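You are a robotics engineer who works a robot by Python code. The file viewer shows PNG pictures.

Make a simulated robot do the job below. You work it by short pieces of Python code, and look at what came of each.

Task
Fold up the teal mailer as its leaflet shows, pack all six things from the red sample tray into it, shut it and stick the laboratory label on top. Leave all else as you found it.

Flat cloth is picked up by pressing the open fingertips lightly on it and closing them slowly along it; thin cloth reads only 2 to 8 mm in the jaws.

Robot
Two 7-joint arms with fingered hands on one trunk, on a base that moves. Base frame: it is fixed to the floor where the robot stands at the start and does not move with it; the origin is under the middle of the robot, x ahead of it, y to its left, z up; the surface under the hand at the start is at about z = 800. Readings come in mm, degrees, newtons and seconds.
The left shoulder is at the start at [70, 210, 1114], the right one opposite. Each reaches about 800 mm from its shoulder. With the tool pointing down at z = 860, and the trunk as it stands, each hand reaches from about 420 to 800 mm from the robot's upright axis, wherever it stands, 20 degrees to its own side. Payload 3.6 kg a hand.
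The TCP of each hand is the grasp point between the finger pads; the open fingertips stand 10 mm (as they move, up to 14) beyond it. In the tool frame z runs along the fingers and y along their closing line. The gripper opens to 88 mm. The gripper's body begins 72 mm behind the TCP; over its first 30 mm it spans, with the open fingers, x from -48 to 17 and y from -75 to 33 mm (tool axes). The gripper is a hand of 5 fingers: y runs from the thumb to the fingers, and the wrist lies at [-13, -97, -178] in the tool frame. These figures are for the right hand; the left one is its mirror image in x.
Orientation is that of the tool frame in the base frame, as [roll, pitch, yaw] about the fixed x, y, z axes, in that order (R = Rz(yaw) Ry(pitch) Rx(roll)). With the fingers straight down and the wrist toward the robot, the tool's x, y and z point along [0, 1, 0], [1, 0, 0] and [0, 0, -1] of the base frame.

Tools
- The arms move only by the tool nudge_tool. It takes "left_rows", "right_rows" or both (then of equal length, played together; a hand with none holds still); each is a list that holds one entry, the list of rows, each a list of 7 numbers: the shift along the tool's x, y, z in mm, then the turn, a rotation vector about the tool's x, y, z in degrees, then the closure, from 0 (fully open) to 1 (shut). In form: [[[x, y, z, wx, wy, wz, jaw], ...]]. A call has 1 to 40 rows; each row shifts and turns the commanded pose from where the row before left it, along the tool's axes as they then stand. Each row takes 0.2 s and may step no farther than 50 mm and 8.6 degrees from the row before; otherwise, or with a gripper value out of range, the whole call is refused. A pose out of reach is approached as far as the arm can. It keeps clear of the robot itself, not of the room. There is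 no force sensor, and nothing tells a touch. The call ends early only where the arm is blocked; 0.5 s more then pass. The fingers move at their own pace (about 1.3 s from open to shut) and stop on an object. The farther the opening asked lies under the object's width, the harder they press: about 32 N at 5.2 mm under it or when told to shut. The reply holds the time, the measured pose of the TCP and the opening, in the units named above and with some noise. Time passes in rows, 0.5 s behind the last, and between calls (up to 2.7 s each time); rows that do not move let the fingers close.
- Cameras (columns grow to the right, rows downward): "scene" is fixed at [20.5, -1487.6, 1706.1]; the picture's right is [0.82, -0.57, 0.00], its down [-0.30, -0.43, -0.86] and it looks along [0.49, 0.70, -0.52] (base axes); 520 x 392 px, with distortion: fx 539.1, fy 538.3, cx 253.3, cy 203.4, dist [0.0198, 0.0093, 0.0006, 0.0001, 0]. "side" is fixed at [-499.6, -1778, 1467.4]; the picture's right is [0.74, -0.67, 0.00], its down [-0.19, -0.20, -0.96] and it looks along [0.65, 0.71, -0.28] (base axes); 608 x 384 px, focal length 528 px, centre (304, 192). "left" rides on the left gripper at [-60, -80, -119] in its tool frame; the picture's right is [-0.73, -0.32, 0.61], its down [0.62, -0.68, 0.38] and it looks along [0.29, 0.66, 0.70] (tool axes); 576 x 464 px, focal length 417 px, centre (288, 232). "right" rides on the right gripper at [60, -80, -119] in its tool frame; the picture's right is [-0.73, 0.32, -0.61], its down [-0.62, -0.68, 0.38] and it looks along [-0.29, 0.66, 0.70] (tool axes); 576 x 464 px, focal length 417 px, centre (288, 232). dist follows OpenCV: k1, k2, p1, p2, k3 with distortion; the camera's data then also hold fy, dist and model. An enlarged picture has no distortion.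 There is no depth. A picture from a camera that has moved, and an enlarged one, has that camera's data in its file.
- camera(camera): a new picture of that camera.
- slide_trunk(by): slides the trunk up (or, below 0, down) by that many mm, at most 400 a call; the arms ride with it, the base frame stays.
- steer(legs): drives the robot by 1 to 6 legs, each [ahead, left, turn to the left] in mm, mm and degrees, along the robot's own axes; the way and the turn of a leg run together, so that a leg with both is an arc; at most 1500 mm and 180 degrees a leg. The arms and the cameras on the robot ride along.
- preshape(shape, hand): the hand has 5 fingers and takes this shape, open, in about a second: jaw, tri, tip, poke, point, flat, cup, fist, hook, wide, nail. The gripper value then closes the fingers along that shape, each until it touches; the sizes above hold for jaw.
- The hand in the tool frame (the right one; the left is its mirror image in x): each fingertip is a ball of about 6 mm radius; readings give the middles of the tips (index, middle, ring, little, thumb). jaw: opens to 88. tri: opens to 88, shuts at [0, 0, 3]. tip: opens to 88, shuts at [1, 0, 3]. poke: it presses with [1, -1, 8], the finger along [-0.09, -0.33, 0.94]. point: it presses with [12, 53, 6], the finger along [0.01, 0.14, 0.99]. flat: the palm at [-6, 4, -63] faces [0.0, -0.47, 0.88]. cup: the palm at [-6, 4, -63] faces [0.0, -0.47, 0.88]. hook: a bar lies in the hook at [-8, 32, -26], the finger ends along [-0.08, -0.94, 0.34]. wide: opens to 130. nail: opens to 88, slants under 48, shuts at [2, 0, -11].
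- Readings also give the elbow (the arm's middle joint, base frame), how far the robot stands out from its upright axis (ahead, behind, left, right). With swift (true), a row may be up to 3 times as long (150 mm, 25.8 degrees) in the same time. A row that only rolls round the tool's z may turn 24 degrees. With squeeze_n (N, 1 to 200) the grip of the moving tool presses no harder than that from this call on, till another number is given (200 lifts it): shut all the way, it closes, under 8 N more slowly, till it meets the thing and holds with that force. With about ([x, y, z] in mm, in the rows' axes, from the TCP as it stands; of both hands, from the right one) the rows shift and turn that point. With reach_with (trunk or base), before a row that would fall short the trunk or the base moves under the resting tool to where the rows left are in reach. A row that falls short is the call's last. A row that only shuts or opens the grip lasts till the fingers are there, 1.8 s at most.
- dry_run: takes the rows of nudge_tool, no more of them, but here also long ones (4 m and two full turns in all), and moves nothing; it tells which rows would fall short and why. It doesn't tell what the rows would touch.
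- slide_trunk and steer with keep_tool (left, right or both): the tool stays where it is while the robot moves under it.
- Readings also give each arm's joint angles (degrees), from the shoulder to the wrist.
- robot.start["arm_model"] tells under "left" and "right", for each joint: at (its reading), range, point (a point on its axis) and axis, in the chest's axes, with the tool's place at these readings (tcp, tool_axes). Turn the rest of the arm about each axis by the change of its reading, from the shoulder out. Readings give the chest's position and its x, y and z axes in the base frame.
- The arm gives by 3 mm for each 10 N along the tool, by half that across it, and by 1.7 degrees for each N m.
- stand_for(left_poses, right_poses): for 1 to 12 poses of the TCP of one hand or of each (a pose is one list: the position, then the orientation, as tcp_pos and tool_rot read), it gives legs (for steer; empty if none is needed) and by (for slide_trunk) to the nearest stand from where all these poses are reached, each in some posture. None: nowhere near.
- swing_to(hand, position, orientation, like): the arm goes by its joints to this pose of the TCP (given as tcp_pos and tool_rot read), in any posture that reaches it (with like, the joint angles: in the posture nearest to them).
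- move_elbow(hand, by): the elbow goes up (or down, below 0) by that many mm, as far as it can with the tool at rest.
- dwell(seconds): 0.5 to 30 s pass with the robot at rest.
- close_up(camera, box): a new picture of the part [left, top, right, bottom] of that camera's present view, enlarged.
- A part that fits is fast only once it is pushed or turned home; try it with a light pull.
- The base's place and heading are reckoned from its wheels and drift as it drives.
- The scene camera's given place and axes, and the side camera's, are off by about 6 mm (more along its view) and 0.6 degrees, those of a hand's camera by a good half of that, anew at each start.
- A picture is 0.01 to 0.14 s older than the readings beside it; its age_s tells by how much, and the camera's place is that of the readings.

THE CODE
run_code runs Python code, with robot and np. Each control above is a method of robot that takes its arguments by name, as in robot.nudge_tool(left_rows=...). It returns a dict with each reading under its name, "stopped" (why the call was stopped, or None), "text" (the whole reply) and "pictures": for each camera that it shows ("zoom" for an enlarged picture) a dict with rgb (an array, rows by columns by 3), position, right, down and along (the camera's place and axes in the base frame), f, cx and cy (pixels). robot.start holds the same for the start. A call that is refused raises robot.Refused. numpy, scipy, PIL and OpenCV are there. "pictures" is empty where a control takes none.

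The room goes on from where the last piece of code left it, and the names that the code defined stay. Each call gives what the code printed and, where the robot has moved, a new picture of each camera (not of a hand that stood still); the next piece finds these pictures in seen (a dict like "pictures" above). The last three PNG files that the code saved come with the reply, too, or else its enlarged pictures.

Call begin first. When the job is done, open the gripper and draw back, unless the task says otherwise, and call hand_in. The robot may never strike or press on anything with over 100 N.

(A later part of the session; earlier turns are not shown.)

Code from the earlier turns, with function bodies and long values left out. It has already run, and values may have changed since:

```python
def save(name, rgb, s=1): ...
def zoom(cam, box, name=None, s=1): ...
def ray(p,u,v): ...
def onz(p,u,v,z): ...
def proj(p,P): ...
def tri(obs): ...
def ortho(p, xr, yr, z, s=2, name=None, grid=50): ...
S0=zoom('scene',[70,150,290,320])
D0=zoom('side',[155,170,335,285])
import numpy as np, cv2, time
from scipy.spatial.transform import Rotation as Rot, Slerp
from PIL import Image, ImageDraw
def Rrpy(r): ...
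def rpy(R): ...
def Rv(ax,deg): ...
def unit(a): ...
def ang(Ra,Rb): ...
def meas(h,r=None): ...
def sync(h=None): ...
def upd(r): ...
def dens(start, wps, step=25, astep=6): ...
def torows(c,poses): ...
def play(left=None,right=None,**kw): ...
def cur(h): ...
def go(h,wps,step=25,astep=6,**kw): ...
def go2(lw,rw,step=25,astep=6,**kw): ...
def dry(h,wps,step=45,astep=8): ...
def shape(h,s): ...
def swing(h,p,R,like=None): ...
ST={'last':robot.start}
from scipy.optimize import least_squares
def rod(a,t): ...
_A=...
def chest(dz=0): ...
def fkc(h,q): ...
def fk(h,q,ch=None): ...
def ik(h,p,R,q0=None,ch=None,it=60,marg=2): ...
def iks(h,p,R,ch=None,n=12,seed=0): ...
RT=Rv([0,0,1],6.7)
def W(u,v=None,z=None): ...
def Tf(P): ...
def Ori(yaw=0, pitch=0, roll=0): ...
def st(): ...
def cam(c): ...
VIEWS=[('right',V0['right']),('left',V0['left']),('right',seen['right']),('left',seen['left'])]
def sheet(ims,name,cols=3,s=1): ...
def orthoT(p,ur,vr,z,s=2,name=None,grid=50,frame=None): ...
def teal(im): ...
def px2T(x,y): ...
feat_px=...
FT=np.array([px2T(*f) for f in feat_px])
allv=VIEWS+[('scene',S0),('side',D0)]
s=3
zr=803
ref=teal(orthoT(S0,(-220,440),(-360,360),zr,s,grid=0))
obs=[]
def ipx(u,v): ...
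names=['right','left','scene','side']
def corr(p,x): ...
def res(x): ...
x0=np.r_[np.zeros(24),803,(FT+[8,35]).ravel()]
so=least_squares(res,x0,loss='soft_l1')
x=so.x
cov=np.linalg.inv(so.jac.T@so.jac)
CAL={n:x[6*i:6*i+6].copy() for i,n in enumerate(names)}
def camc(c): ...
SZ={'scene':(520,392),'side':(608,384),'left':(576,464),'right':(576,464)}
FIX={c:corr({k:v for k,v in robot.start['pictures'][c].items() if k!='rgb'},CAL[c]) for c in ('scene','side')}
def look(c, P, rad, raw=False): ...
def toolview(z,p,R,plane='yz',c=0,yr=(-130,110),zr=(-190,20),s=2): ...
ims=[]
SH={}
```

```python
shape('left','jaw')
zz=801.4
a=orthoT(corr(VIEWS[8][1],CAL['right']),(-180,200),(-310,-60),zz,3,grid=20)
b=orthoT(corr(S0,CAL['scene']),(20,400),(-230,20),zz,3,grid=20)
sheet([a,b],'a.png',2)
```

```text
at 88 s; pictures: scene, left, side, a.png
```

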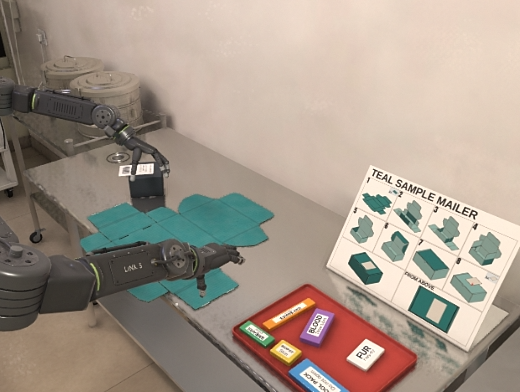

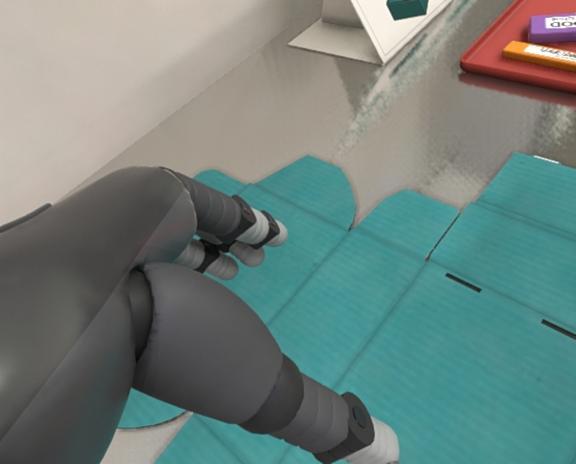

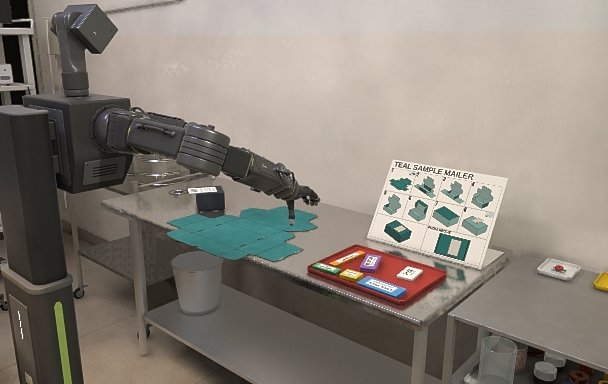

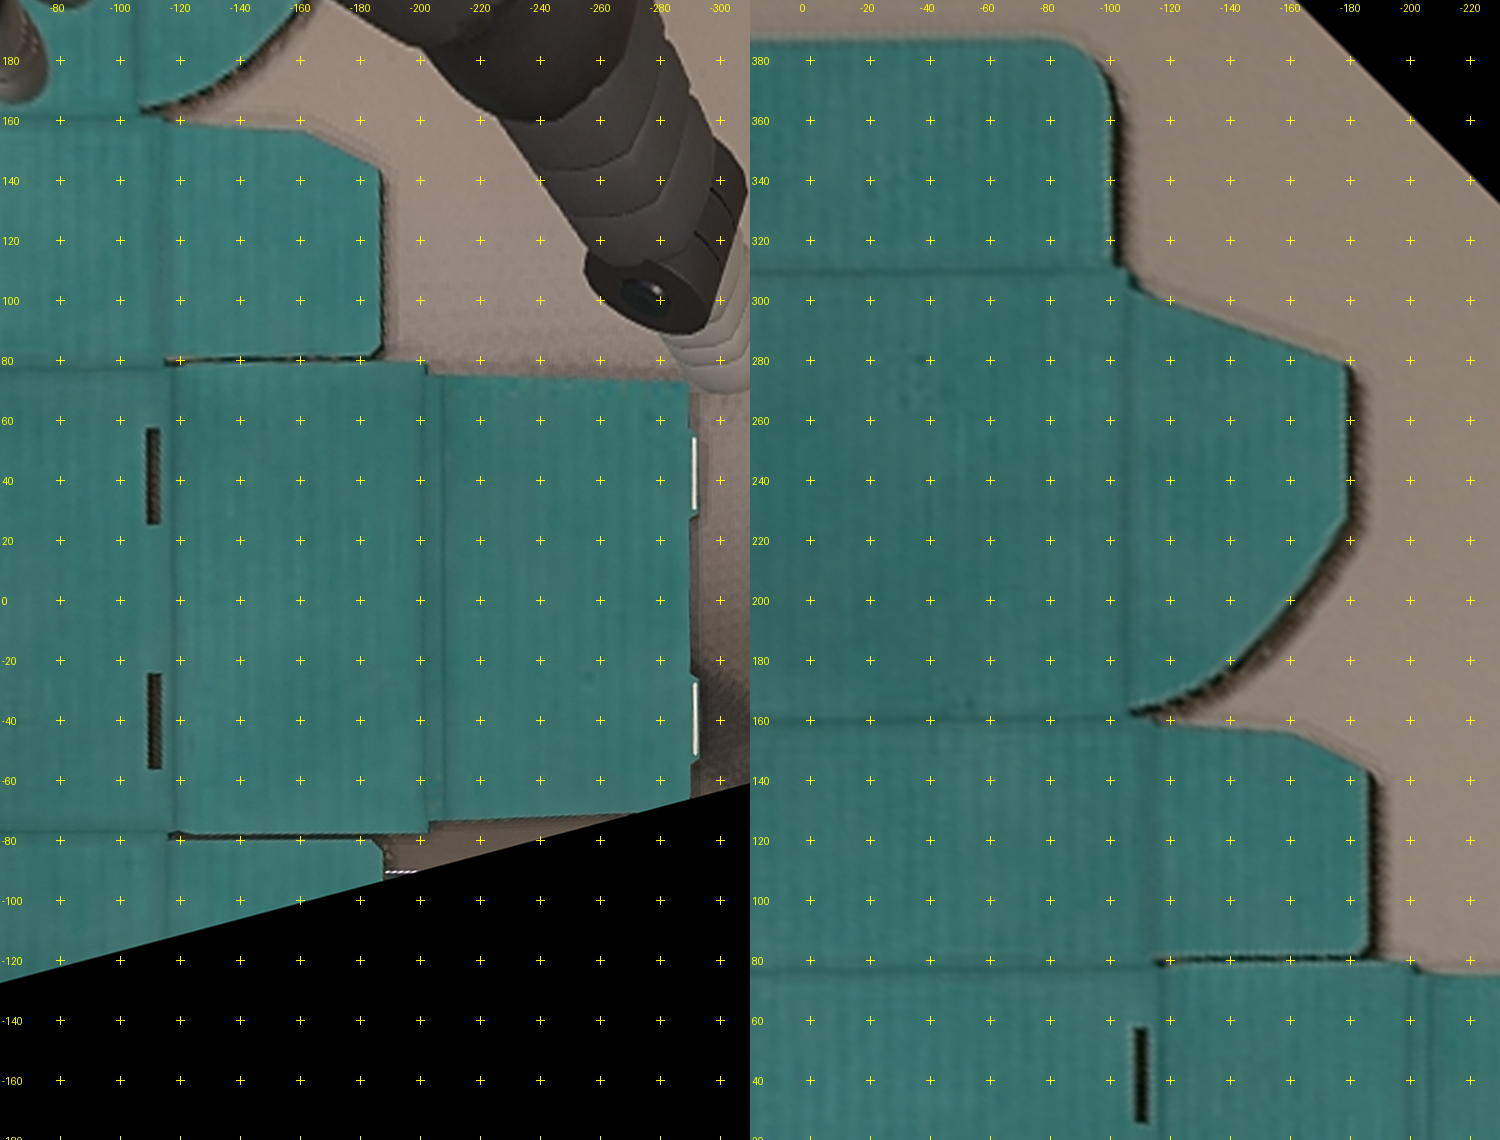

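```python
lib4=r'''
# ---- mailer model, flat coordinates (u,v); hinge = (point, outward direction)
PAN={}
def addp(n,par,hp,out,poly): PAN[n]=dict(par=par,hp=None if hp is None else np.array([*hp,0.]),out=None if out is None else np.array([*out,0.]),poly=np.array(poly,float))
addp('base',None,None,None,[(-77,-118),(77,-118),(77,118),(-77,118)])
addp('F','base',(-77,0),(-1,0),[(-160,-114.5),(-77,-114.5),(-77,114.5),(-160,114.5)])
addp('B','base',(77,0),(1,0),[(77,-114.5),(160,-114.5),(160,114.5),(77,114.5)])
addp('L','B',(160,0),(1,0),[(160,-107),(310,-107),(310,107),(160,107)])
addp('K','L',(310,0),(1,0),[(310,-100.5),(370,-100.5),(382,-95),(387,-83),(387,83),(382,95),(370,100.5),(310,100.5)])
for sn,sg in (('L',1),('R',-1)):
    for wn,su in (('F',-1),('B',1)):
        addp(wn+sn,wn,(0,114.5*sg),(0,sg),[(su*a,sg*b) for a,b in [(80,114.5),(158.5,114.5),(156,162),(142,187.5),(85,187.5),(80.5,183)]])
    addp('S'+sn,'base',(0,118*sg),(0,sg),[(-78.5,118*sg),(78.5,118*sg),(78.5,202*sg),(-78.5,202*sg)])
    addp('T'+sn,'S'+sn,(0,202*sg),(0,sg),[(-74.5,202*sg),(74.5,202*sg),(74.5,208*sg),(-74.5,208*sg)])
    addp('I'+sn,'T'+sn,(0,208*sg),(0,sg),[(-74.5,208*sg),(74.5,208*sg),(72.5,290*sg),(-72.5,290*sg)])
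    addp('D'+sn,'L',(0,107*sg),(0,sg),[(a,sg*b) for a,b in [(162,107),(166,124),(176,140),(200,161),(227,179.5),(278,179.5),(304,107)]])
def frames(s):
    R=RT@Rv([0,0,1],s['yaw'])@Rv([0,1,0],s.get('pit',0))@Rv([1,0,0],s.get('rol',0));fr={'base':(R,W(s['u'],s['v'],s['z']))}
    for n,p in PAN.items():
        if n=='base':continue
        Rp,tp=fr[p['par']]
        a=s.get(n,0)
        if n[0] in 'TI': a=s.get('I'+n[1],0)/2
        Rl=rod(np.cross(p['out'],[0,0,1]),np.radians(a));fr[n]=(Rp@Rl,tp+Rp@(p['hp']-Rl@p['hp']))
    return fr
def pp(s,n,u,v,w=0):
    R,t=frames(s)[n];return R@np.array([u,v,w],float)+t
def polys(s,w=0):
    fr=frames(s);return {n:np.c_[p['poly'],np.full(len(p['poly']),w)]@fr[n][0].T+fr[n][1] for n,p in PAN.items()}
def S_(s=None,**k):
    d=dict(s or BOX);d.update(k);return d
def _inside(poly,Q):
    e=np.roll(poly,-1,0)-poly;c=e[None,:,0]*(Q[:,None,1]-poly[None,:,1])-e[None,:,1]*(Q[:,None,0]-poly[None,:,0])
    return (c>=0).all(1)|(c<=0).all(1)
def pdist(fr,n,P):
    R,t=fr[n];Q=(P-t)@R;poly=PAN[n]['poly'];e=np.roll(poly,-1,0)-poly
    d=Q[:,None,:2]-poly[None];tt=np.clip((d*e).sum(-1)/(e*e).sum(-1),0,1)
    d2=((d-tt[...,None]*e)**2).sum(-1).min(1);d2[_inside(poly,Q)]=0
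    return np.sqrt(d2+Q[:,2]**2)-1.5
def edgepts(s,ds=3,only=None):
    out=[]
    for n,P in polys(s).items():
        if only and n not in only: continue
        for a,b in zip(P,np.roll(P,-1,0)):
            m=max(1,int(np.linalg.norm(b-a)/ds));t=(np.arange(m)+.5)/m
            out.append((a+(b-a)*t[:,None],np.tile(unit(b-a),(m,1))))
    return np.vstack([o[0] for o in out]),np.vstack([o[1] for o in out])
def visible(s,cpos,P):
    fr=frames(s);vis=np.ones(len(P),bool);D=cpos-P;D/=np.linalg.norm(D,axis=1)[:,None]
    for n in PAN:
        R,t=fr[n];Q=(P-t)@R;d=D@R;k=-Q[:,2]/np.where(abs(d[:,2])<1e-6,1e-6,d[:,2])
        vis&=~((k>3)&_inside(PAN[n]['poly'],Q+d*k[:,None]))
    return vis
def overlay(p,s=None,sc=1,pts=()):
    s=s or BOX;im=cv2.resize(np.ascontiguousarray(p['rgb']),None,fx=sc,fy=sc,interpolation=cv2.INTER_CUBIC)
    P,_=edgepts(s,5);P=P[visible(s,p['position'],P)];P=P[(P-p['position'])@p['along']>20]
    for u,v in (proj(p,P)+.0)*sc:
        if abs(u)<5000 and abs(v)<5000: cv2.circle(im,(int(round(u)),int(round(v))),1,(255,60,60),-1)
    for q in pts:
        u,v=proj(p,q)*sc;cv2.circle(im,(int(u),int(v)),3,(255,255,0),1)
    return im
# ---- hand model (left hand; right is mirrored in x)
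KN=[(-11,25,-68),(6,27,-68),(22,24,-70),(38,18,-73)]
def _curl(x,y0=25): return [(x,y0,-26),(x,y0-21,-26),(x,-5,-42)]
def fingers(sh,j):
    if sh in('jaw','tri','tip','wide'):
        t=min(j,1)/.85
        if sh=='wide': t=(j-.32)/.68/.85
        L=lambda a,b:[tuple(np.array(x)+(np.array(y)-np.array(x))*t) for x,y in zip(a,b)]
        f=[L([(-7,36,-30),(-6,44,-12),(-5,49,3)],[(-7,24,-28),(-6,17,-10),(-5,11,3)]),L([(9,53,-35),(9,53,-12),(9,50,3)],[(9,36,-27),(9,24,-7),(9,12,3)]),
           L([(23,48,-35),(23,51,-14),(23,50,0)],[(23,33,-29),(23,23,-10),(23,13,0)]),L([(37,35,-45),(36,43,-29),(36,48,-16)],[(37,24,-40),(36,19,-22),(36,15,-10)])]
        th=L([(0,-35,-42),(0,-45,-16),(0,-50,1)],[(0,-27,-42),(0,-23,-14),(0,-13,2)])
        if sh=='tip': f[1:]=[_curl(9),_curl(22,22),_curl(34,16)]
        if sh=='tri': f[2:]=[_curl(22,22),_curl(34,16)]
    elif sh=='poke': f=[[(-5,13,-30),(-3,5,-12),(-2,0,2)],_curl(9),_curl(22,22),_curl(34,16)];th=[(0,-38,-42),(0,-20,-22),(-5,-2,-34)]
    elif sh=='point': f=[[(-11,35,-31),(-11,42,-12),(-11,49,2)]]+[[(x,12,-27),(x,-3,-32),(x,-7,-49)] for x in (9,21,33)];th=[(-12,-18,-42),(-14,4,-24),(-15,26,-22)]
    elif sh=='flat':
        tips=[(-9,78,-17),(10,88,-16),(28,82,-20),(46,63,-30)];f=[[tuple(np.array(k)+(np.array(t)-k)*a) for a in(.5,.78,1)] for k,t in zip(KN,tips)];th=[(-25,-5,-66),(-32,24,-50),(-35,47,-39)]
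    elif sh=='nail':
        t=(j-.5)*2;L=lambda a,b:[tuple(np.array(x)+(np.array(y)-np.array(x))*t) for x,y in zip(a,b)]
        f=[L([(-5,47,-37),(-2,39,-17),(0,28,-10)],[(-5,29,-28),(-4,17,-14),(-4,3,-11)]),_curl(9),_curl(22,22),_curl(34,16)];th=L([(0,-42,-42),(0,-47,-19),(-2,-28,-11)],[(0,-32,-42),(0,-25,-17),(-2,-5,-11)])
    return f,th
_HS={}
def hsph(h,sh,j=0):
    key=(h,sh,round(j,2))
    if key in _HS: return _HS[key]
    S=[];tag=[]
    def cap(a,b,r0,r1,t,last=None):
        n=max(1,int(np.linalg.norm(np.array(a)-b)/7))
        for i in range(1,n+1): S.append([*(np.array(a)+(np.array(b)-a)*i/n),r0+(r1-r0)*i/n]);tag.append(last if (last and i==n) else t)
    S+=[[13,-97,-178,38],[13,-64,-150,28],[-62,-88,-127,22],[-35,-72,-115,13]];tag+=['wrist','wrist','cam','cam']
    for a in np.arange(8)*np.pi/4: S.append([*(np.array([13,-55,-122])+20*(np.cos(a)*np.array([1,0,0])+np.sin(a)*np.array([0,.8,-.6]))),16]);tag.append('flange')
    for x in(-5,13,31):
        for t in np.linspace(0,1,6): S.append([x*(.6+.4*t)+13*.4*(1-t),-40+60*t,-98+25*t,17-6*t]);tag.append('palm')
    f,th=fingers(sh,j)
    for i,(k,c) in enumerate(zip(KN,f)):
        cap(k,c[0],8.5,7.5,'f%d'%i);cap(c[0],c[1],7.5,7,'f%d'%i);cap(c[1],c[2],7,6,'d%d'%i,'tip%d'%i)
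    cap((0,-22,-80),th[0],13,10,'f4');cap(th[0],th[1],9,7.5,'f4');cap(th[1],th[2],7.5,6.3,'d4','tip4')
    S=np.array(S,float)
    if h=='right':S[:,0]*=-1
    _HS[key]=(S,np.array(tag));return _HS[key]
def tipoff(h,sh,j=0,i=0):
    S,t=hsph(h,sh,j);return S[t=='tip%d'%i][0,:3]
ZT=798.5; UE=-96
OBST=[]  # (name, centre world, R, half sizes)
def boxd(P,c,R,hs):
    q=np.abs((P-c)@R)-hs;return np.linalg.norm(np.maximum(q,0),axis=1)+np.minimum(q.max(1),0)
def clear(h,sh,j,p,R,s=None,skip=(),skipp=(),other=None,detail=False,fr=None):
    S,tag=hsph(h,sh,j);P=S[:,:3]@R.T+p;r=S[:,3];res=[]
    m=~np.isin(tag,skip);fr=fr or frames(s or BOX)
    for n in PAN:
        if n in skipp: continue
        d=(pdist(fr,n,P)-r)[m];i=d.argmin();res.append((d[i],n,tag[m][i]))
    for n,c,Rb,hs in [('table',W(UE+400,0,ZT-25),RT,np.array([400,1500,25]))]+OBST:
        d=(boxd(P,c,Rb,hs)-r)[m];i=d.argmin();res.append((d[i],n,tag[m][i]))
    if other is not None:
        d=np.linalg.norm(P[:,None]-other[None,:,:3],axis=2)-r[:,None]-other[None,:,3];i=np.unravel_index(d.argmin(),d.shape)[0];res.append((d.min()-10,'other',tag[i]))
    res.sort(key=lambda x:x[0])
    return [(round(float(a),1),b,str(c)) for a,b,c in res[:4]] if detail else res[0][0]
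def wsph(h,sh,j,p,R):
    S,_=hsph(h,sh,j);return np.c_[S[:,:3]@R.T+p,S[:,3]]
def tips(h):
    p,R=meas(h);return np.array(ST['last'][h+'_fingertips'])@R.T+p
'''
open('lib4.py','w').write(lib4); exec(lib4)
BOX=dict(u=0.3,v=0.3,z=800,yaw=0.35)
# dispenser
pd=look('scene',W(150,290,850),130);pe=look('side',W(150,290,850),130)
sheet([overlay(corr(S0,CAL['scene']),sc=1.5),overlay(corr(VIEWS[9][1],CAL['left']),sc=1.3)],'a.png',2)
l0=corr(VIEWS[1][1],CAL['left']);l1=corr(VIEWS[3][1],CAL['left'])
for nm,a,b in [('top back right',(387,124),(438,187)),('top back left',(300,152),(359,190)),('top front left',(290,229),(354,273)),('label BR',(367,148),(421,207)),('label BL',(309,165),(368,208)),('label FL',(300,255),(365,293)),('label FR',(363,247),(423,292))]:
    X,e=tri([(l0,*a),(l1,*b)]);print(nm,Tf(X).round(1),e)
```

```text
top back right [185.7 250.6 873.7] [0.7, 0.7]
top back left [305.7 349.7 829.9] [8.5, 8.5]
top front left [159.1 405.8 874.7] [1.7, 1.7]
label BR [175.4 282.9 876.4] [0.1, 0.1]
label BL [254.9 349.1 844. ] [4.6, 4.6]
label FL [128.7 410.6 865.4] [0.0, 0.0]
label FR [ 74.8 343.3 880.4] [0.3, 0.3]
at 88 s; pictures: a.png
```

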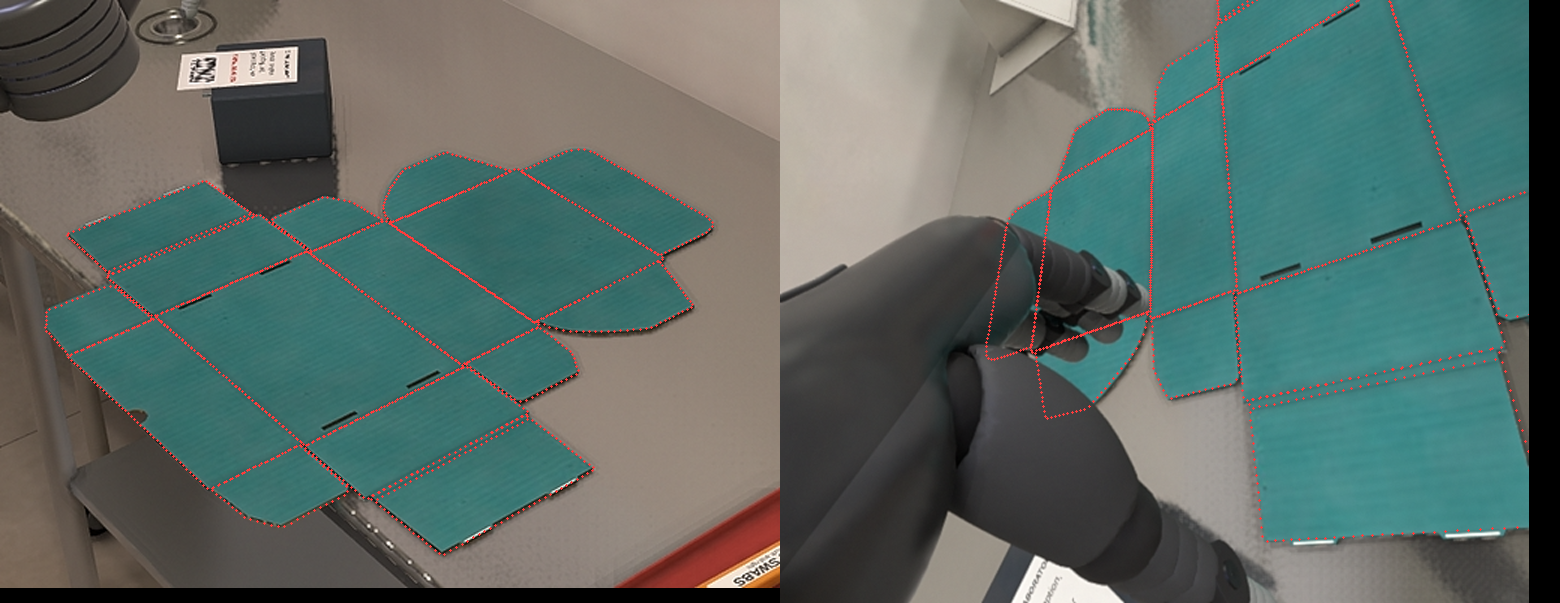

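```python
OBST.append(('disp',W(172,328,840),RT@Rv([0,0,1],-33),np.array([55,55,42])))
def margin(h,q): 
    g=_A[h]['rng'];return float(np.min(np.minimum(q-g[:,0],g[:,1]-q)))
def search(h,sh,path,yaws,pits,rolls,j=0,other=None,skip=('tip0','d0'),top=8,cmin=2,q0=None,off=None,cap=12):
    # path: list of (tip world, state)
    off=tipoff(h,sh,j) if off is None else off
    frs=[frames(s) for _,s in path];out=[]
    for y in yaws:
        for pt in pits:
            for ro in rolls:
                R=Ori(y,pt,ro);c=1e9
                for (t,s),fr in zip(path,frs):
                    c=min(c,clear(h,sh,j,t-R@off,R,skip=skip,other=other,fr=fr))
                    if c<cmin:break
                if c<cmin: continue
                q=q0;mm=1e9
                for t,s in path[::max(1,len(path)//3)]+[path[-1]]:
                    q,e=ik(h,t-R@off,R,q,it=40)
                    if e>1: mm=-1;break
                    mm=min(mm,margin(h,q))
                if mm>0: out.append((round(min(c,cap)+min(mm,25)/3,1),(y,pt,ro),round(c,1),round(mm),np.round(q).astype(int).tolist()))
    out.sort(key=lambda x:-x[0])
    for o in out[:top]:print(o)
    return out
Rh=Ori(-60,0,0);ph=W(20,25,801.5+9)
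print(clear('left','jaw',0,ph,Rh,S_(F=130),skipp=('base',),detail=True),ik('left',ph,Rh))
oth=wsph('left','jaw',0,ph,Rh)
path=[(pp(S_(F=a),'F',-77-62,-50,-7.5),S_(F=a)) for a in (-5,15,40,65,90,110,130)]
t=time.time();o=search('right','point',path,range(0,91,15),range(20,101,15),range(-60,61,30),other=oth);print(time.time()-t)
```

```text
[(3.0, 'table', 'tip0'), (8.8, 'B', 'tip2'), (15.6, 'F', 'f4'), (43.1, 'SL', 'tip4')] (array([  65.34,   16.98, -100.2 ,   57.4 ,   96.9 ,  -28.28,  -28.45]), 0.0972652436121374)
1.7879045009613037
at 88 s; pictures: none, as the robot has not moved
```

```python
off=tipoff('right','point')
for y,pt,ro in [(45,75,0),(30,75,0),(45,90,0),(60,75,0),(30,60,0)]:
    R=Ori(y,pt,ro);print(y,pt,ro)
    for t,s in path[::3]:
        q,e=ik('right',t-R@off,R)
        print('  ',clear('right','point',0,t-R@off,R,s,skip=('tip0','d0'),other=oth,detail=True)[:2],np.round(q),round(e,1),len(iks('right',t-R@off,R,n=6)), Tf(t-R@off+R@[-13,-97,-178]).round())
```

```text
45 75 0
   [(1.2, 'F', 'f0'), (4.2, 'FR', 'palm')] [  26.   23. -101.   48. -118.  -79.  170.] 27.0 0 [-270. -217.  693.]
   [(6.6, 'F', 'f3'), (8.0, 'FR', 'f3')] [  35.   29. -108.   60. -113.  -79.  170.] 6.4 3 [-242. -217.  759.]
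   [(-11.8, 'table', 'palm'), (-8.1, 'F', 'f1')] [  45.   23. -120.   54.  -98.  -79.  170.] 25.6 3 [-175. -217.  758.]
30 75 0
   [(1.0, 'F', 'f0'), (16.9, 'FR', 'f3')] [  13.   16.  -75.   41. -132.  -79.  170.] 8.0 2 [-309. -177.  693.]
   [(12.4, 'F', 'f0'), (21.3, 'FR', 'f3')] [  26.   28.  -97.   63. -109.  -79.  158.] 0.1 3 [-281. -177.  759.]
   [(-9.5, 'table', 'f4'), (-8.1, 'F', 'f2')] [  34.   20. -103.   48. -102.  -79.  167.] 0.0 3 [-214. -177.  758.]
45 90 0
   [(5.1, 'F', 'f0'), (22.7, 'FR', 'palm')] [  19.   20.  -84.   46. -132.  -79.  170.] 66.5 0 [-248. -195.  641.]
   [(-0.2, 'table', 'f3'), (4.8, 'F', 'f3')] [  24.   25.  -87.   55. -128.  -79.  170.] 42.6 0 [-220. -195.  707.]
   [(-28.0, 'table', 'palm'), (-14.2, 'SR', 'palm')] [  34.   21.  -98.   48. -114.  -79.  170.] 58.4 0 [-153. -194.  706.]
60 75 0
   [(1.4, 'F', 'f0'), (2.0, 'FR', 'palm')] [ 14.  15. -45.  30.  -7.  79.  26.] 30.7 0 [-223. -246.  693.]
   [(-6.8, 'F', 'f3'), (-4.4, 'FR', 'f3')] [ 28.  24. -81.  42.  29.  79.  18.] 0.1 5 [-194. -246.  759.]
   [(-32.0, 'table', 'flange'), (-14.9, 'FR', 'palm')] [  53.   24. -133.   59.  -97.  -79.  170.] 59.1 0 [-127. -245.  758.]
30 60 0
   [(-5.7, 'F', 'f0'), (5.0, 'FR', 'f3')] [  33.   27. -118.   67.  -88.  -79.  152.] 0.0 3 [-324. -186.  751.]
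   [(10.9, 'F', 'f0'), (20.9, 'FR', 'f3')] [  47.   33. -126.   85.  -80.  -79.  145.] 0.1 3 [-296. -186.  817.]
   [(-0.4, 'F', 'f3'), (0.6, 'FR', 'f3')] [  55.   25. -134.   74.  -71.  -79.  155.] 0.1 3 [-229. -185.  816.]
at 88 s; pictures: none, as the robot has not moved
```

```python
def rdesc(R):
    Rt=RT.T@R;return 'z%s y%s'%(np.round(Rt[:,2],2).tolist(),np.round(Rt[:,1],2).tolist())
def evalR(h,sh,j,R,path,frs,off,skip,other,cmin,ch,q0,skipp=()):
    c=1e9
    for (t,s),fr in zip(path,frs):
        c=min(c,clear(h,sh,j,t-R@off,R,skip=skip,other=other,fr=fr,skipp=skipp))
        if c<cmin:return None
    q=q0;mm=1e9;qs=[]
    for t,s in path[::max(1,len(path)//3)]+[path[-1]]:
        q,e=ik(h,t-R@off,R,q,ch,it=40,marg=4)
        if e>1: return None
        mm=min(mm,margin(h,q));qs.append(q)
    return c,mm,qs
def rsearch(h,sh,path,j=0,other=None,skip=('tip0','d0'),n=1500,top=4,cmin=2,q0=None,off=None,cap=12,dz=0,R0=None,spread=None,skipp=(),pen=0.02):
    off=tipoff(h,sh,j) if off is None else np.array(off,float);frs=[frames(s) for _,s in path];ch=chest(dz);out=[]
    qn=np.array([70,40,-100,90,70,-30,20.]) if q0 is None else np.array(q0,float)
    rs=np.random.RandomState(1)
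    def tr(R):
        e=evalR(h,sh,j,R,path,frs,off,skip,other,cmin,ch,qn,skipp)
        if e: out.append((min(e[0],cap)+min(e[1],25)/3-pen*np.abs(e[2][0]-qn).mean(),R,e))
    Rs=Rot.random(n,random_state=1).as_matrix() if R0 is None else [R0@Rot.from_rotvec(rs.randn(3)*np.radians(spread or 20)/1.7).as_matrix() for _ in range(n)]
    for R in Rs:
        w=path[0][0]+R@(np.array([13 if h=='left' else -13,-97,-178])-off)
        if Tf(w)[0]>Tf(path[0][0])[0]+120: continue
        tr(R)
    for it in range(3):
        out.sort(key=lambda x:-x[0])
        for o in out[:4]:
            for k in range(10): tr(o[1]@Rot.from_rotvec(rs.randn(3)*np.radians(7-2*it)).as_matrix())
    out.sort(key=lambda x:-x[0]);sel=[]
    for o in out:
        if all(ang(o[1],x[1])>25 for x in sel): sel.append(o)
        if len(sel)>=top:break
    for o in sel: print('  %.1f c%.1f m%.0f'%(o[0],o[2][0],o[2][1]),rdesc(o[1]),np.round(o[2][2][0]).astype(int).tolist(),np.round(o[2][2][-1]).astype(int).tolist())
    return sel
t=time.time();RES={}
for dz in (0,-120):
    for sh,off,skip in [('point',None,('tip0','d0')),('flat',tipoff('right','flat',0,1),('tip1','d1','tip0','d0','tip2','d2'))]:
        print(dz,sh);RES[dz,sh]=rsearch('right',sh,path,other=oth,dz=dz,off=off,skip=skip,n=3000,cmin=1)
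print(time.time()-t)
```

```text
0 point
  5.1 c4.8 m4 z[0.57, 0.18, 0.8] y[0.79, 0.13, -0.6] [-14, -14, -2, 55, 160, -63, -4] [-8, -15, -3, 68, 157, -45, 1]
  5.1 c4.8 m4 z[0.69, -0.11, 0.72] y[0.56, 0.71, -0.42] [10, 20, -81, 60, -116, -77, 5] [19, 24, -76, 71, -110, -64, 1]
  4.9 c4.9 m4 z[0.74, -0.37, 0.56] y[0.49, 0.87, -0.08] [0, 10, -54, 51, -140, -77, 41] [6, 14, -50, 64, -135, -61, 37]
  3.3 c3.3 m4 z[0.61, -0.59, 0.53] y[0.78, 0.56, -0.27] [-4, 1, -51, 57, -123, -77, 10] [2, 2, -46, 68, -118, -63, 0]
0 flat
-120 point
  8.9 c1.4 m26 z[0.64, 0.54, 0.55] y[0.75, -0.31, -0.58] [-1, 30, -66, 104, 85, 55, 73] [8, 27, -57, 108, 103, 44, 59]
  5.3 c4.9 m4 z[0.7, -0.29, 0.65] y[0.57, 0.78, -0.27] [15, 33, -86, 96, -102, -77, -8] [25, 33, -79, 101, -90, -65, -12]
  4.7 c4.4 m4 z[0.64, -0.62, 0.45] y[0.67, 0.74, 0.05] [-1, 19, -65, 90, -112, -77, 12] [8, 18, -58, 95, -102, -65, 4]
  4.7 c4.4 m4 z[0.6, 0.18, 0.78] y[0.78, 0.09, -0.62] [-31, -13, -12, 97, 160, -36, -4] [-17, -13, -13, 101, 158, -18, 1]
-120 flat
  5.9 c5.4 m5 z[0.26, 0.0, 0.96] y[0.91, 0.33, -0.25] [-24, -11, -4, 83, 159, -69, 14] [-13, -12, -5, 89, 157, -52, 19]
91.82532715797424
at 88 s; pictures: none, as the robot has not moved
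```

```python
def OriS(yaw,pitch,spin,ax=(0,0,1)): return Ori(yaw,pitch)@Rv(ax,spin)
def check(h,sh,j,poses,states,skip=(),other=None,q0=None,dz=0,every=1,skipp=(),verbose=True):
    q=q0;ch=chest(dz);worst=(1e9,);mm=1e9;em=0;qs=[]
    for i,((p,R),s) in enumerate(zip([x[:2] for x in poses],states)):
        d=clear(h,sh,j,p,R,s,skip=skip,other=other,detail=True,skipp=skipp)
        q,e=ik(h,p,R,q,ch);mm=min(mm,margin(h,q));em=max(em,e);qs.append(q)
        if d[0][0]<worst[0]: worst=d[0]+(i,)
        if verbose and i%every==0: print('  ',i,d[:2],np.round(q).astype(int).tolist(),round(e,1))
    return worst,round(mm),round(em,1),np.round(qs[0]).astype(int).tolist(),np.round(qs[-1]).astype(int).tolist()
off=tipoff('right','point');fd=(0,.3,.95)
print(rdesc(OriS(40,90,90,fd)),rdesc(OriS(40,90,-90,fd)))
for dz in (0,-100):
  for yaw,p0,p1,sp in [(25,73,45,90),(25,73,45,-90),(25,73,45,60),(25,73,45,-60),(45,73,45,90),(45,73,45,-90)]:
    poses=[];
    for (t,s) in path:
        R=OriS(yaw,np.interp(s['F'],[0,130],[p0,p1]),sp,fd);poses.append((t-R@off,R))
    c=iks('right',*poses[0],ch=chest(dz),n=8)
    print(dz,yaw,sp,check('right','point',0,poses,[s for _,s in path],('tip0','d0'),oth,q0=c[0][1] if c else None,dz=dz,verbose=False))
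```

```text
z[0.5, 0.82, 0.29] y[0.83, -0.55, 0.09] z[0.89, 0.35, 0.29] y[-0.39, 0.92, 0.09]
0 25 90 ((-2.2, 'F', 'f0', 0), 2, 41.8, [-10, 8, -44, 68, -127, -51, -133], [-18, -21, -3, 94, -131, 6, -170])
0 25 -90 ((-2.9, 'F', 'f0', 0), 36, 0.1, [-6, 31, -41, 83, 4, 32, -75], [31, 46, -67, 101, 27, -13, -58])
0 25 60 ((-0.9, 'F', 'f0', 0), 2, 0.3, [-4, 6, -46, 53, -137, -64, -147], [-18, -19, -3, 97, -158, 10, -170])
0 25 -60 ((-7.0, 'F', 'f1', 0), 30, 0.1, [-1, 26, -45, 68, 11, 51, -53], [16, 41, -52, 96, 25, -3, -39])
0 45 90 ((-2.8, 'F', 'f0', 0), 20, 0.2, [-11, 17, -40, 72, 28, 39, 74], [-13, -3, -11, 104, 19, -31, 53])
0 45 -90 ((-8.9, 'FR', 'f4', 0), 34, 0.1, [12, 37, -57, 71, -6, 47, -57], [58, 46, -96, 87, -14, 17, -8])
-100 25 90 ((-2.2, 'F', 'f0', 0), 16, 0.2, [-14, 17, -48, 98, 76, 46, 20], [-2, 10, -37, 119, 148, 60, -59])
-100 25 -90 ((-2.9, 'F', 'f0', 0), 19, 0.1, [-11, 40, -36, 109, 11, 16, -77], [29, 48, -51, 115, 42, -30, -69])
-100 25 60 ((-0.9, 'F', 'f0', 0), 21, 0.3, [-12, 18, -47, 89, 59, 51, 11], [-6, 13, -34, 117, 143, 43, -81])
-100 25 -60 ((-7.0, 'F', 'f1', 0), 24, 0.1, [-5, 40, -45, 98, 27, 34, -64], [9, 38, -31, 114, 45, -25, -61])
-100 45 90 ((-2.8, 'F', 'f0', 0), 2, 0.2, [-9, 33, -51, 102, 70, 34, 38], [59, 46, -104, 122, 162, 58, -6])
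-100 45 -90 ((-8.9, 'FR', 'f4', 0), 31, 0.3, [16, 52, -61, 98, 5, 32, -58], [83, 51, -115, 102, -1, 11, -7])
at 88 s; pictures: none, as the robot has not moved
```

```python
Rh=Ori(-60,0,0)
go('left',[(W(20,25,900),Rh,0),(W(20,25,820),Rh,0)],step=25)
for z in (816,814,812,811,810,809,808,807,806):
    r=go('left',[(W(20,25,z),Rh,0)])
    print(z,np.round(Tf(meas('left')[0]),1),np.round(tips('left')[:,2],1),np.array(r['left_fingertips'])[[1,4]].tolist())
    if meas('left')[0][2]-z>3: break
```

```text
816 [ 21.7  25.9 816.4] [813.4 813.4 816.4 830.9 815.3] [[8.8, 49.7, 2.8], [0.4, -49.5, 1.3]]
814 [ 19.2  25.4 813.3] [810.3 810.3 813.3 827.8 812.2] [[8.8, 49.7, 2.8], [0.4, -49.5, 1.3]]
812 [ 20.   25.2 813.7] [810.7 810.7 813.7 828.2 812.6] [[8.8, 49.7, 2.8], [0.4, -49.5, 1.3]]
811 [ 19.7  25.2 812.4] [809.4 809.4 812.4 826.9 811.3] [[8.8, 49.7, 2.8], [0.4, -49.5, 1.3]]
810 [ 20.1  25.  812.2] [809.3 809.3 812.3 826.8 811. ] [[8.8, 49.7, 2.8], [0.4, -49.5, 1.3]]
809 [ 20.6  25.7 812.5] [809.8 810.  812.7 827.2 811.1] [[9.8, 48.8, 2.6], [0.4, -49.5, 1.3]]
at 94 s; pictures: scene, left, side
```

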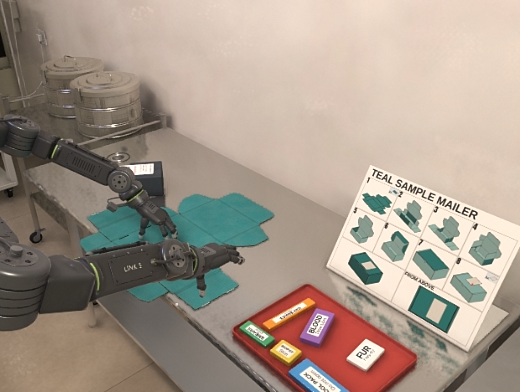

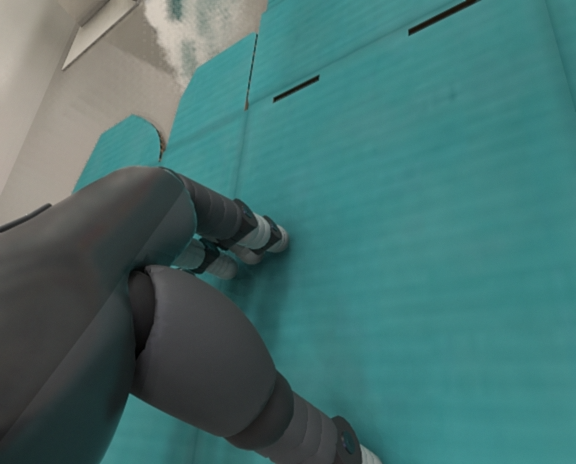

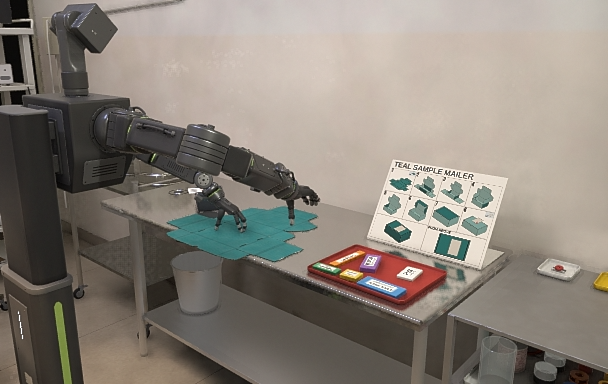

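```python
so=least_squares(lambda x:np.r_[res(x),(x[24]-802.8)/0.1],x,loss='soft_l1');x=so.x
CAL={n:x[6*i:6*i+6].copy() for i,n in enumerate(names)};print(x[:24].reshape(4,6),x[24]);Pf=x[25:].reshape(-1,2);print(Pf[:4].mean(0),Pf[:4].T,Pf[12:16].T)
FIX={c:corr({k:v for k,v in robot.start['pictures'][c].items() if k!='rgb'},CAL[c]) for c in ('scene','side')}
ZT=800;BOX.update(z=801.5,u=float(Pf[:4,0].mean()),v=0.4)
shape('right','point')
off=tipoff('right','point');fd=(0,.3,.95)
def Rfw(a): return OriS(42,np.interp(a,[0,130],[76,45]),90,fd)
R=Rfw(0)
tip0=pp(S_(F=0),'F',-77-68,-50,-14)
pre=tip0+W(-45,-30,0)-W(0,0,0)
c=iks('right',pre+[0,0,120]-R@off,R,n=20)
for m,q in c[:6]: print(round(m),np.round(q))
print(dry('right',[(W(-200,-250,1000),None),(pre+[0,0,130]-R@off,R),(pre-R@off,R),(tip0-R@off,R)]))
```

```text
[[-1.07 -0.68 -5.48 -0.48 -0.15 -0.06]
 [-1.   -4.43 -0.97  0.21  0.31 -0.05]
 [-3.26 -7.88 -5.49  0.39 -0.28  0.03]
 [-4.57 -1.34 -4.62  0.27  0.03 -0.41]] 802.7964581032791
[0.23 0.96] [[  40.05  -41.01   41.24  -39.33]
 [ 112.79  112.42 -110.55 -110.84]] [[  68.55   71.89  -72.87  -69.29]
 [ 288.93 -287.79  287.85 -288.87]]
35 [-24.  33. -42. 109.  56.  35.  45.]
35 [-17.  38. -52. 109.  66.  42.  39.]
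35 [ -24.   33.  -42.  109. -123.  -36. -136.]
35 [ -24.   33.  -42.  109. -123.  -36. -135.]
35 [ -24.   33.  -43.  109. -123.  -36. -136.]
33 [ -21.   36.  -47.  109. -118.  -39. -139.]
right hand would fall short: row 1, 2 (row 1: joint 4 at its end (1 is at the shoulder); short by 49.0 mm and 0.0 degrees; another posture of the arm reaches the last pose; with reach_with the robot looks for a place from which the rows are in reach)
right fingertips at the last pose, as now bent (base frame): [[372.0, -345.0, 788.0], [300.0, -361.0, 765.0], [298.0, -360.0, 752.0], [296.0, -364.0, 741.0], [340.0, -353.0, 791.0]]
at 96 s; pictures: scene, right, side
```

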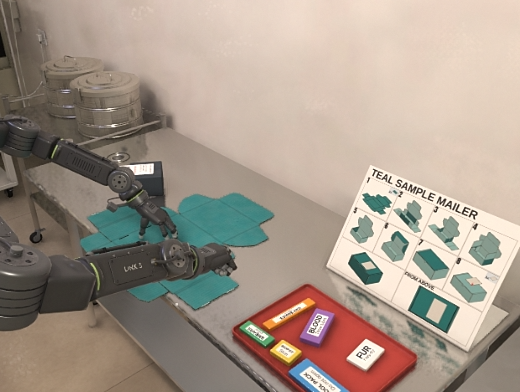

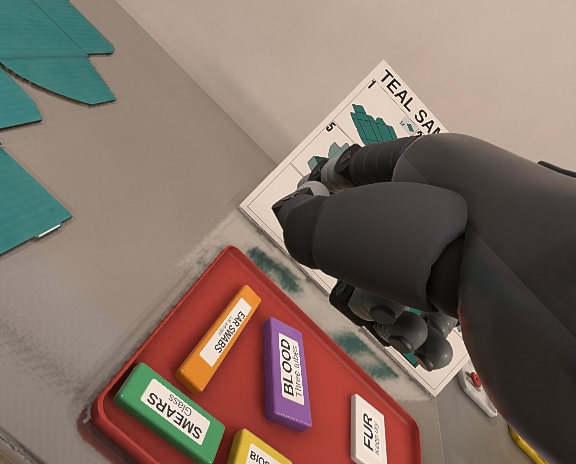

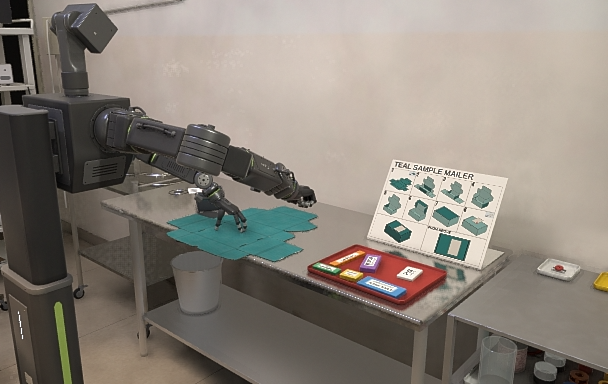

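```python
def Wd(u,v,z): return RT@np.array([u,v,z],float)
w=[(pre+Wd(0,-120,170)-R@off,R),(pre+[0,0,60]-R@off,R),(pre-R@off,R),(tip0-R@off,R)]
t=dry('right',w);print(t)
if 'every row is in reach' in t:
    go('right',[(p_,R_,0) for p_,R_ in w[:3]],step=25);st();print(Tf(tips('right')[0]))
```

```text
every row is in reach
right fingertips at the last pose, as now bent (base frame): [[373.0, -345.0, 788.0], [300.0, -361.0, 765.0], [298.0, -360.0, 752.0], [296.0, -364.0, 741.0], [340.0, -354.0, 791.0]]
left jaw T [ 21.1  25.4 812.4] dev [1.1 0.4 3.4] 0.4 gap 86.7 q [66, 17, -102, 59, 96, -27, -27]
right point T [-233.1  -57.8  774. ] dev [-1.  -0.9 -1.5] 0.2 gap 80.8 q [7, 30, -86, 73, 74, 69, 54]
[-188.19  -85.52  786.84]
at 103 s; pictures: scene, right, side
```

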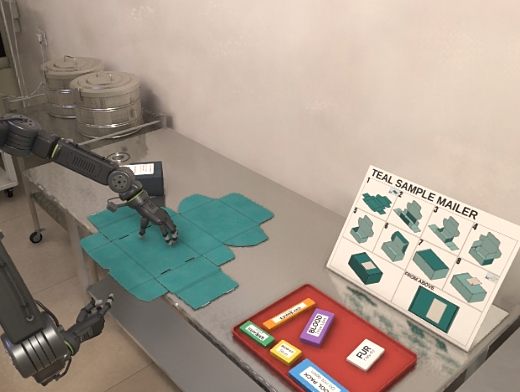

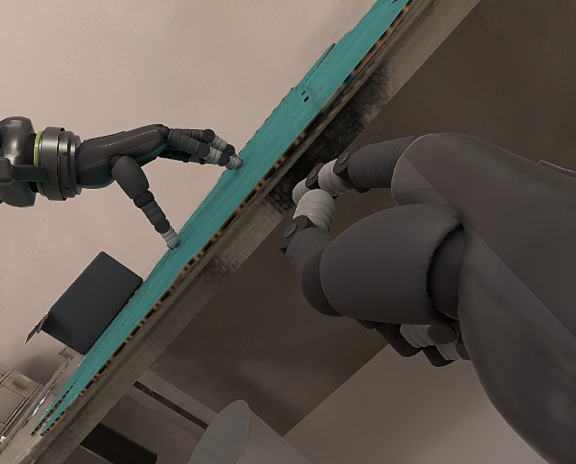

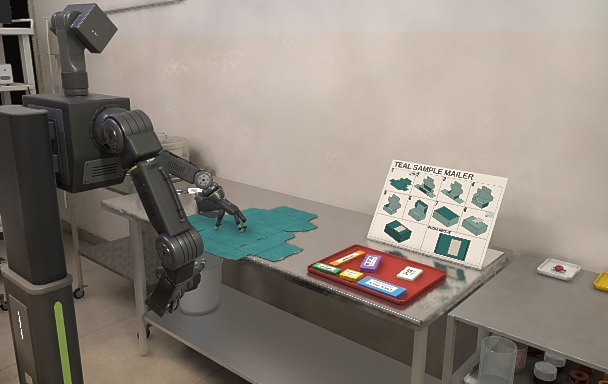

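```python
def fwpose(a,r=None,w=-7.5):
    r=np.interp(a,[0,60],[69,64]) if r is None else r
    R=Rfw(max(a,0));return (pp(S_(F=a),'F',-77-r,-50,w)-R@off,R,0)
def snap(P=None,rad=170,cams=('scene','side'),s=None,name='a.png',sc=1.3,ov=True):
    P=W(BOX['u'],BOX['v'],850) if P is None else P
    pics=[look(c,P,rad*(1 if c=='scene' else .85)) if c in FIX else camc(c) for c in cams]
    if name: sheet([overlay(p,s,sc) if ov else cv2.resize(p['rgb'],None,fx=sc,fy=sc,interpolation=cv2.INTER_CUBIC) for p in pics],name,2)
    return pics
go('right',[fwpose(-6)],step=12)
go('right',[fwpose(a) for a in range(0,91,5)],step=12);st()
P90=snap(s=S_(F=90))
go('right',[fwpose(a) for a in range(85,29,-5)],step=12);upd(robot.dwell(seconds=1));st()
Pb=snap(s=S_(F=60),name='b.png')
```

```text
left jaw T [ 22.3  25.2 813.2] dev [2.3 0.2 4.2] 0.5 gap 80.1 q [66, 17, -102, 59, 96, -27, -26]
right point T [-131.6  -30.5  859.7] dev [-2.4 -1.7 -0.5] 0.3 gap 80.8 q [15, 40, -74, 107, 124, 45, 0]
left jaw T [ 20.5  24.5 811.7] dev [ 0.5 -0.5  2.7] 0.3 gap 86.2 q [66, 18, -101, 59, 97, -27, -27]
right point T [-183.3  -29.   818.3] dev [-1.8 -1.2 -0. ] 0.2 gap 80.8 q [8, 34, -78, 91, 86, 53, 35]
at 114 s; pictures: scene, right, side, a.png, b.png
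```

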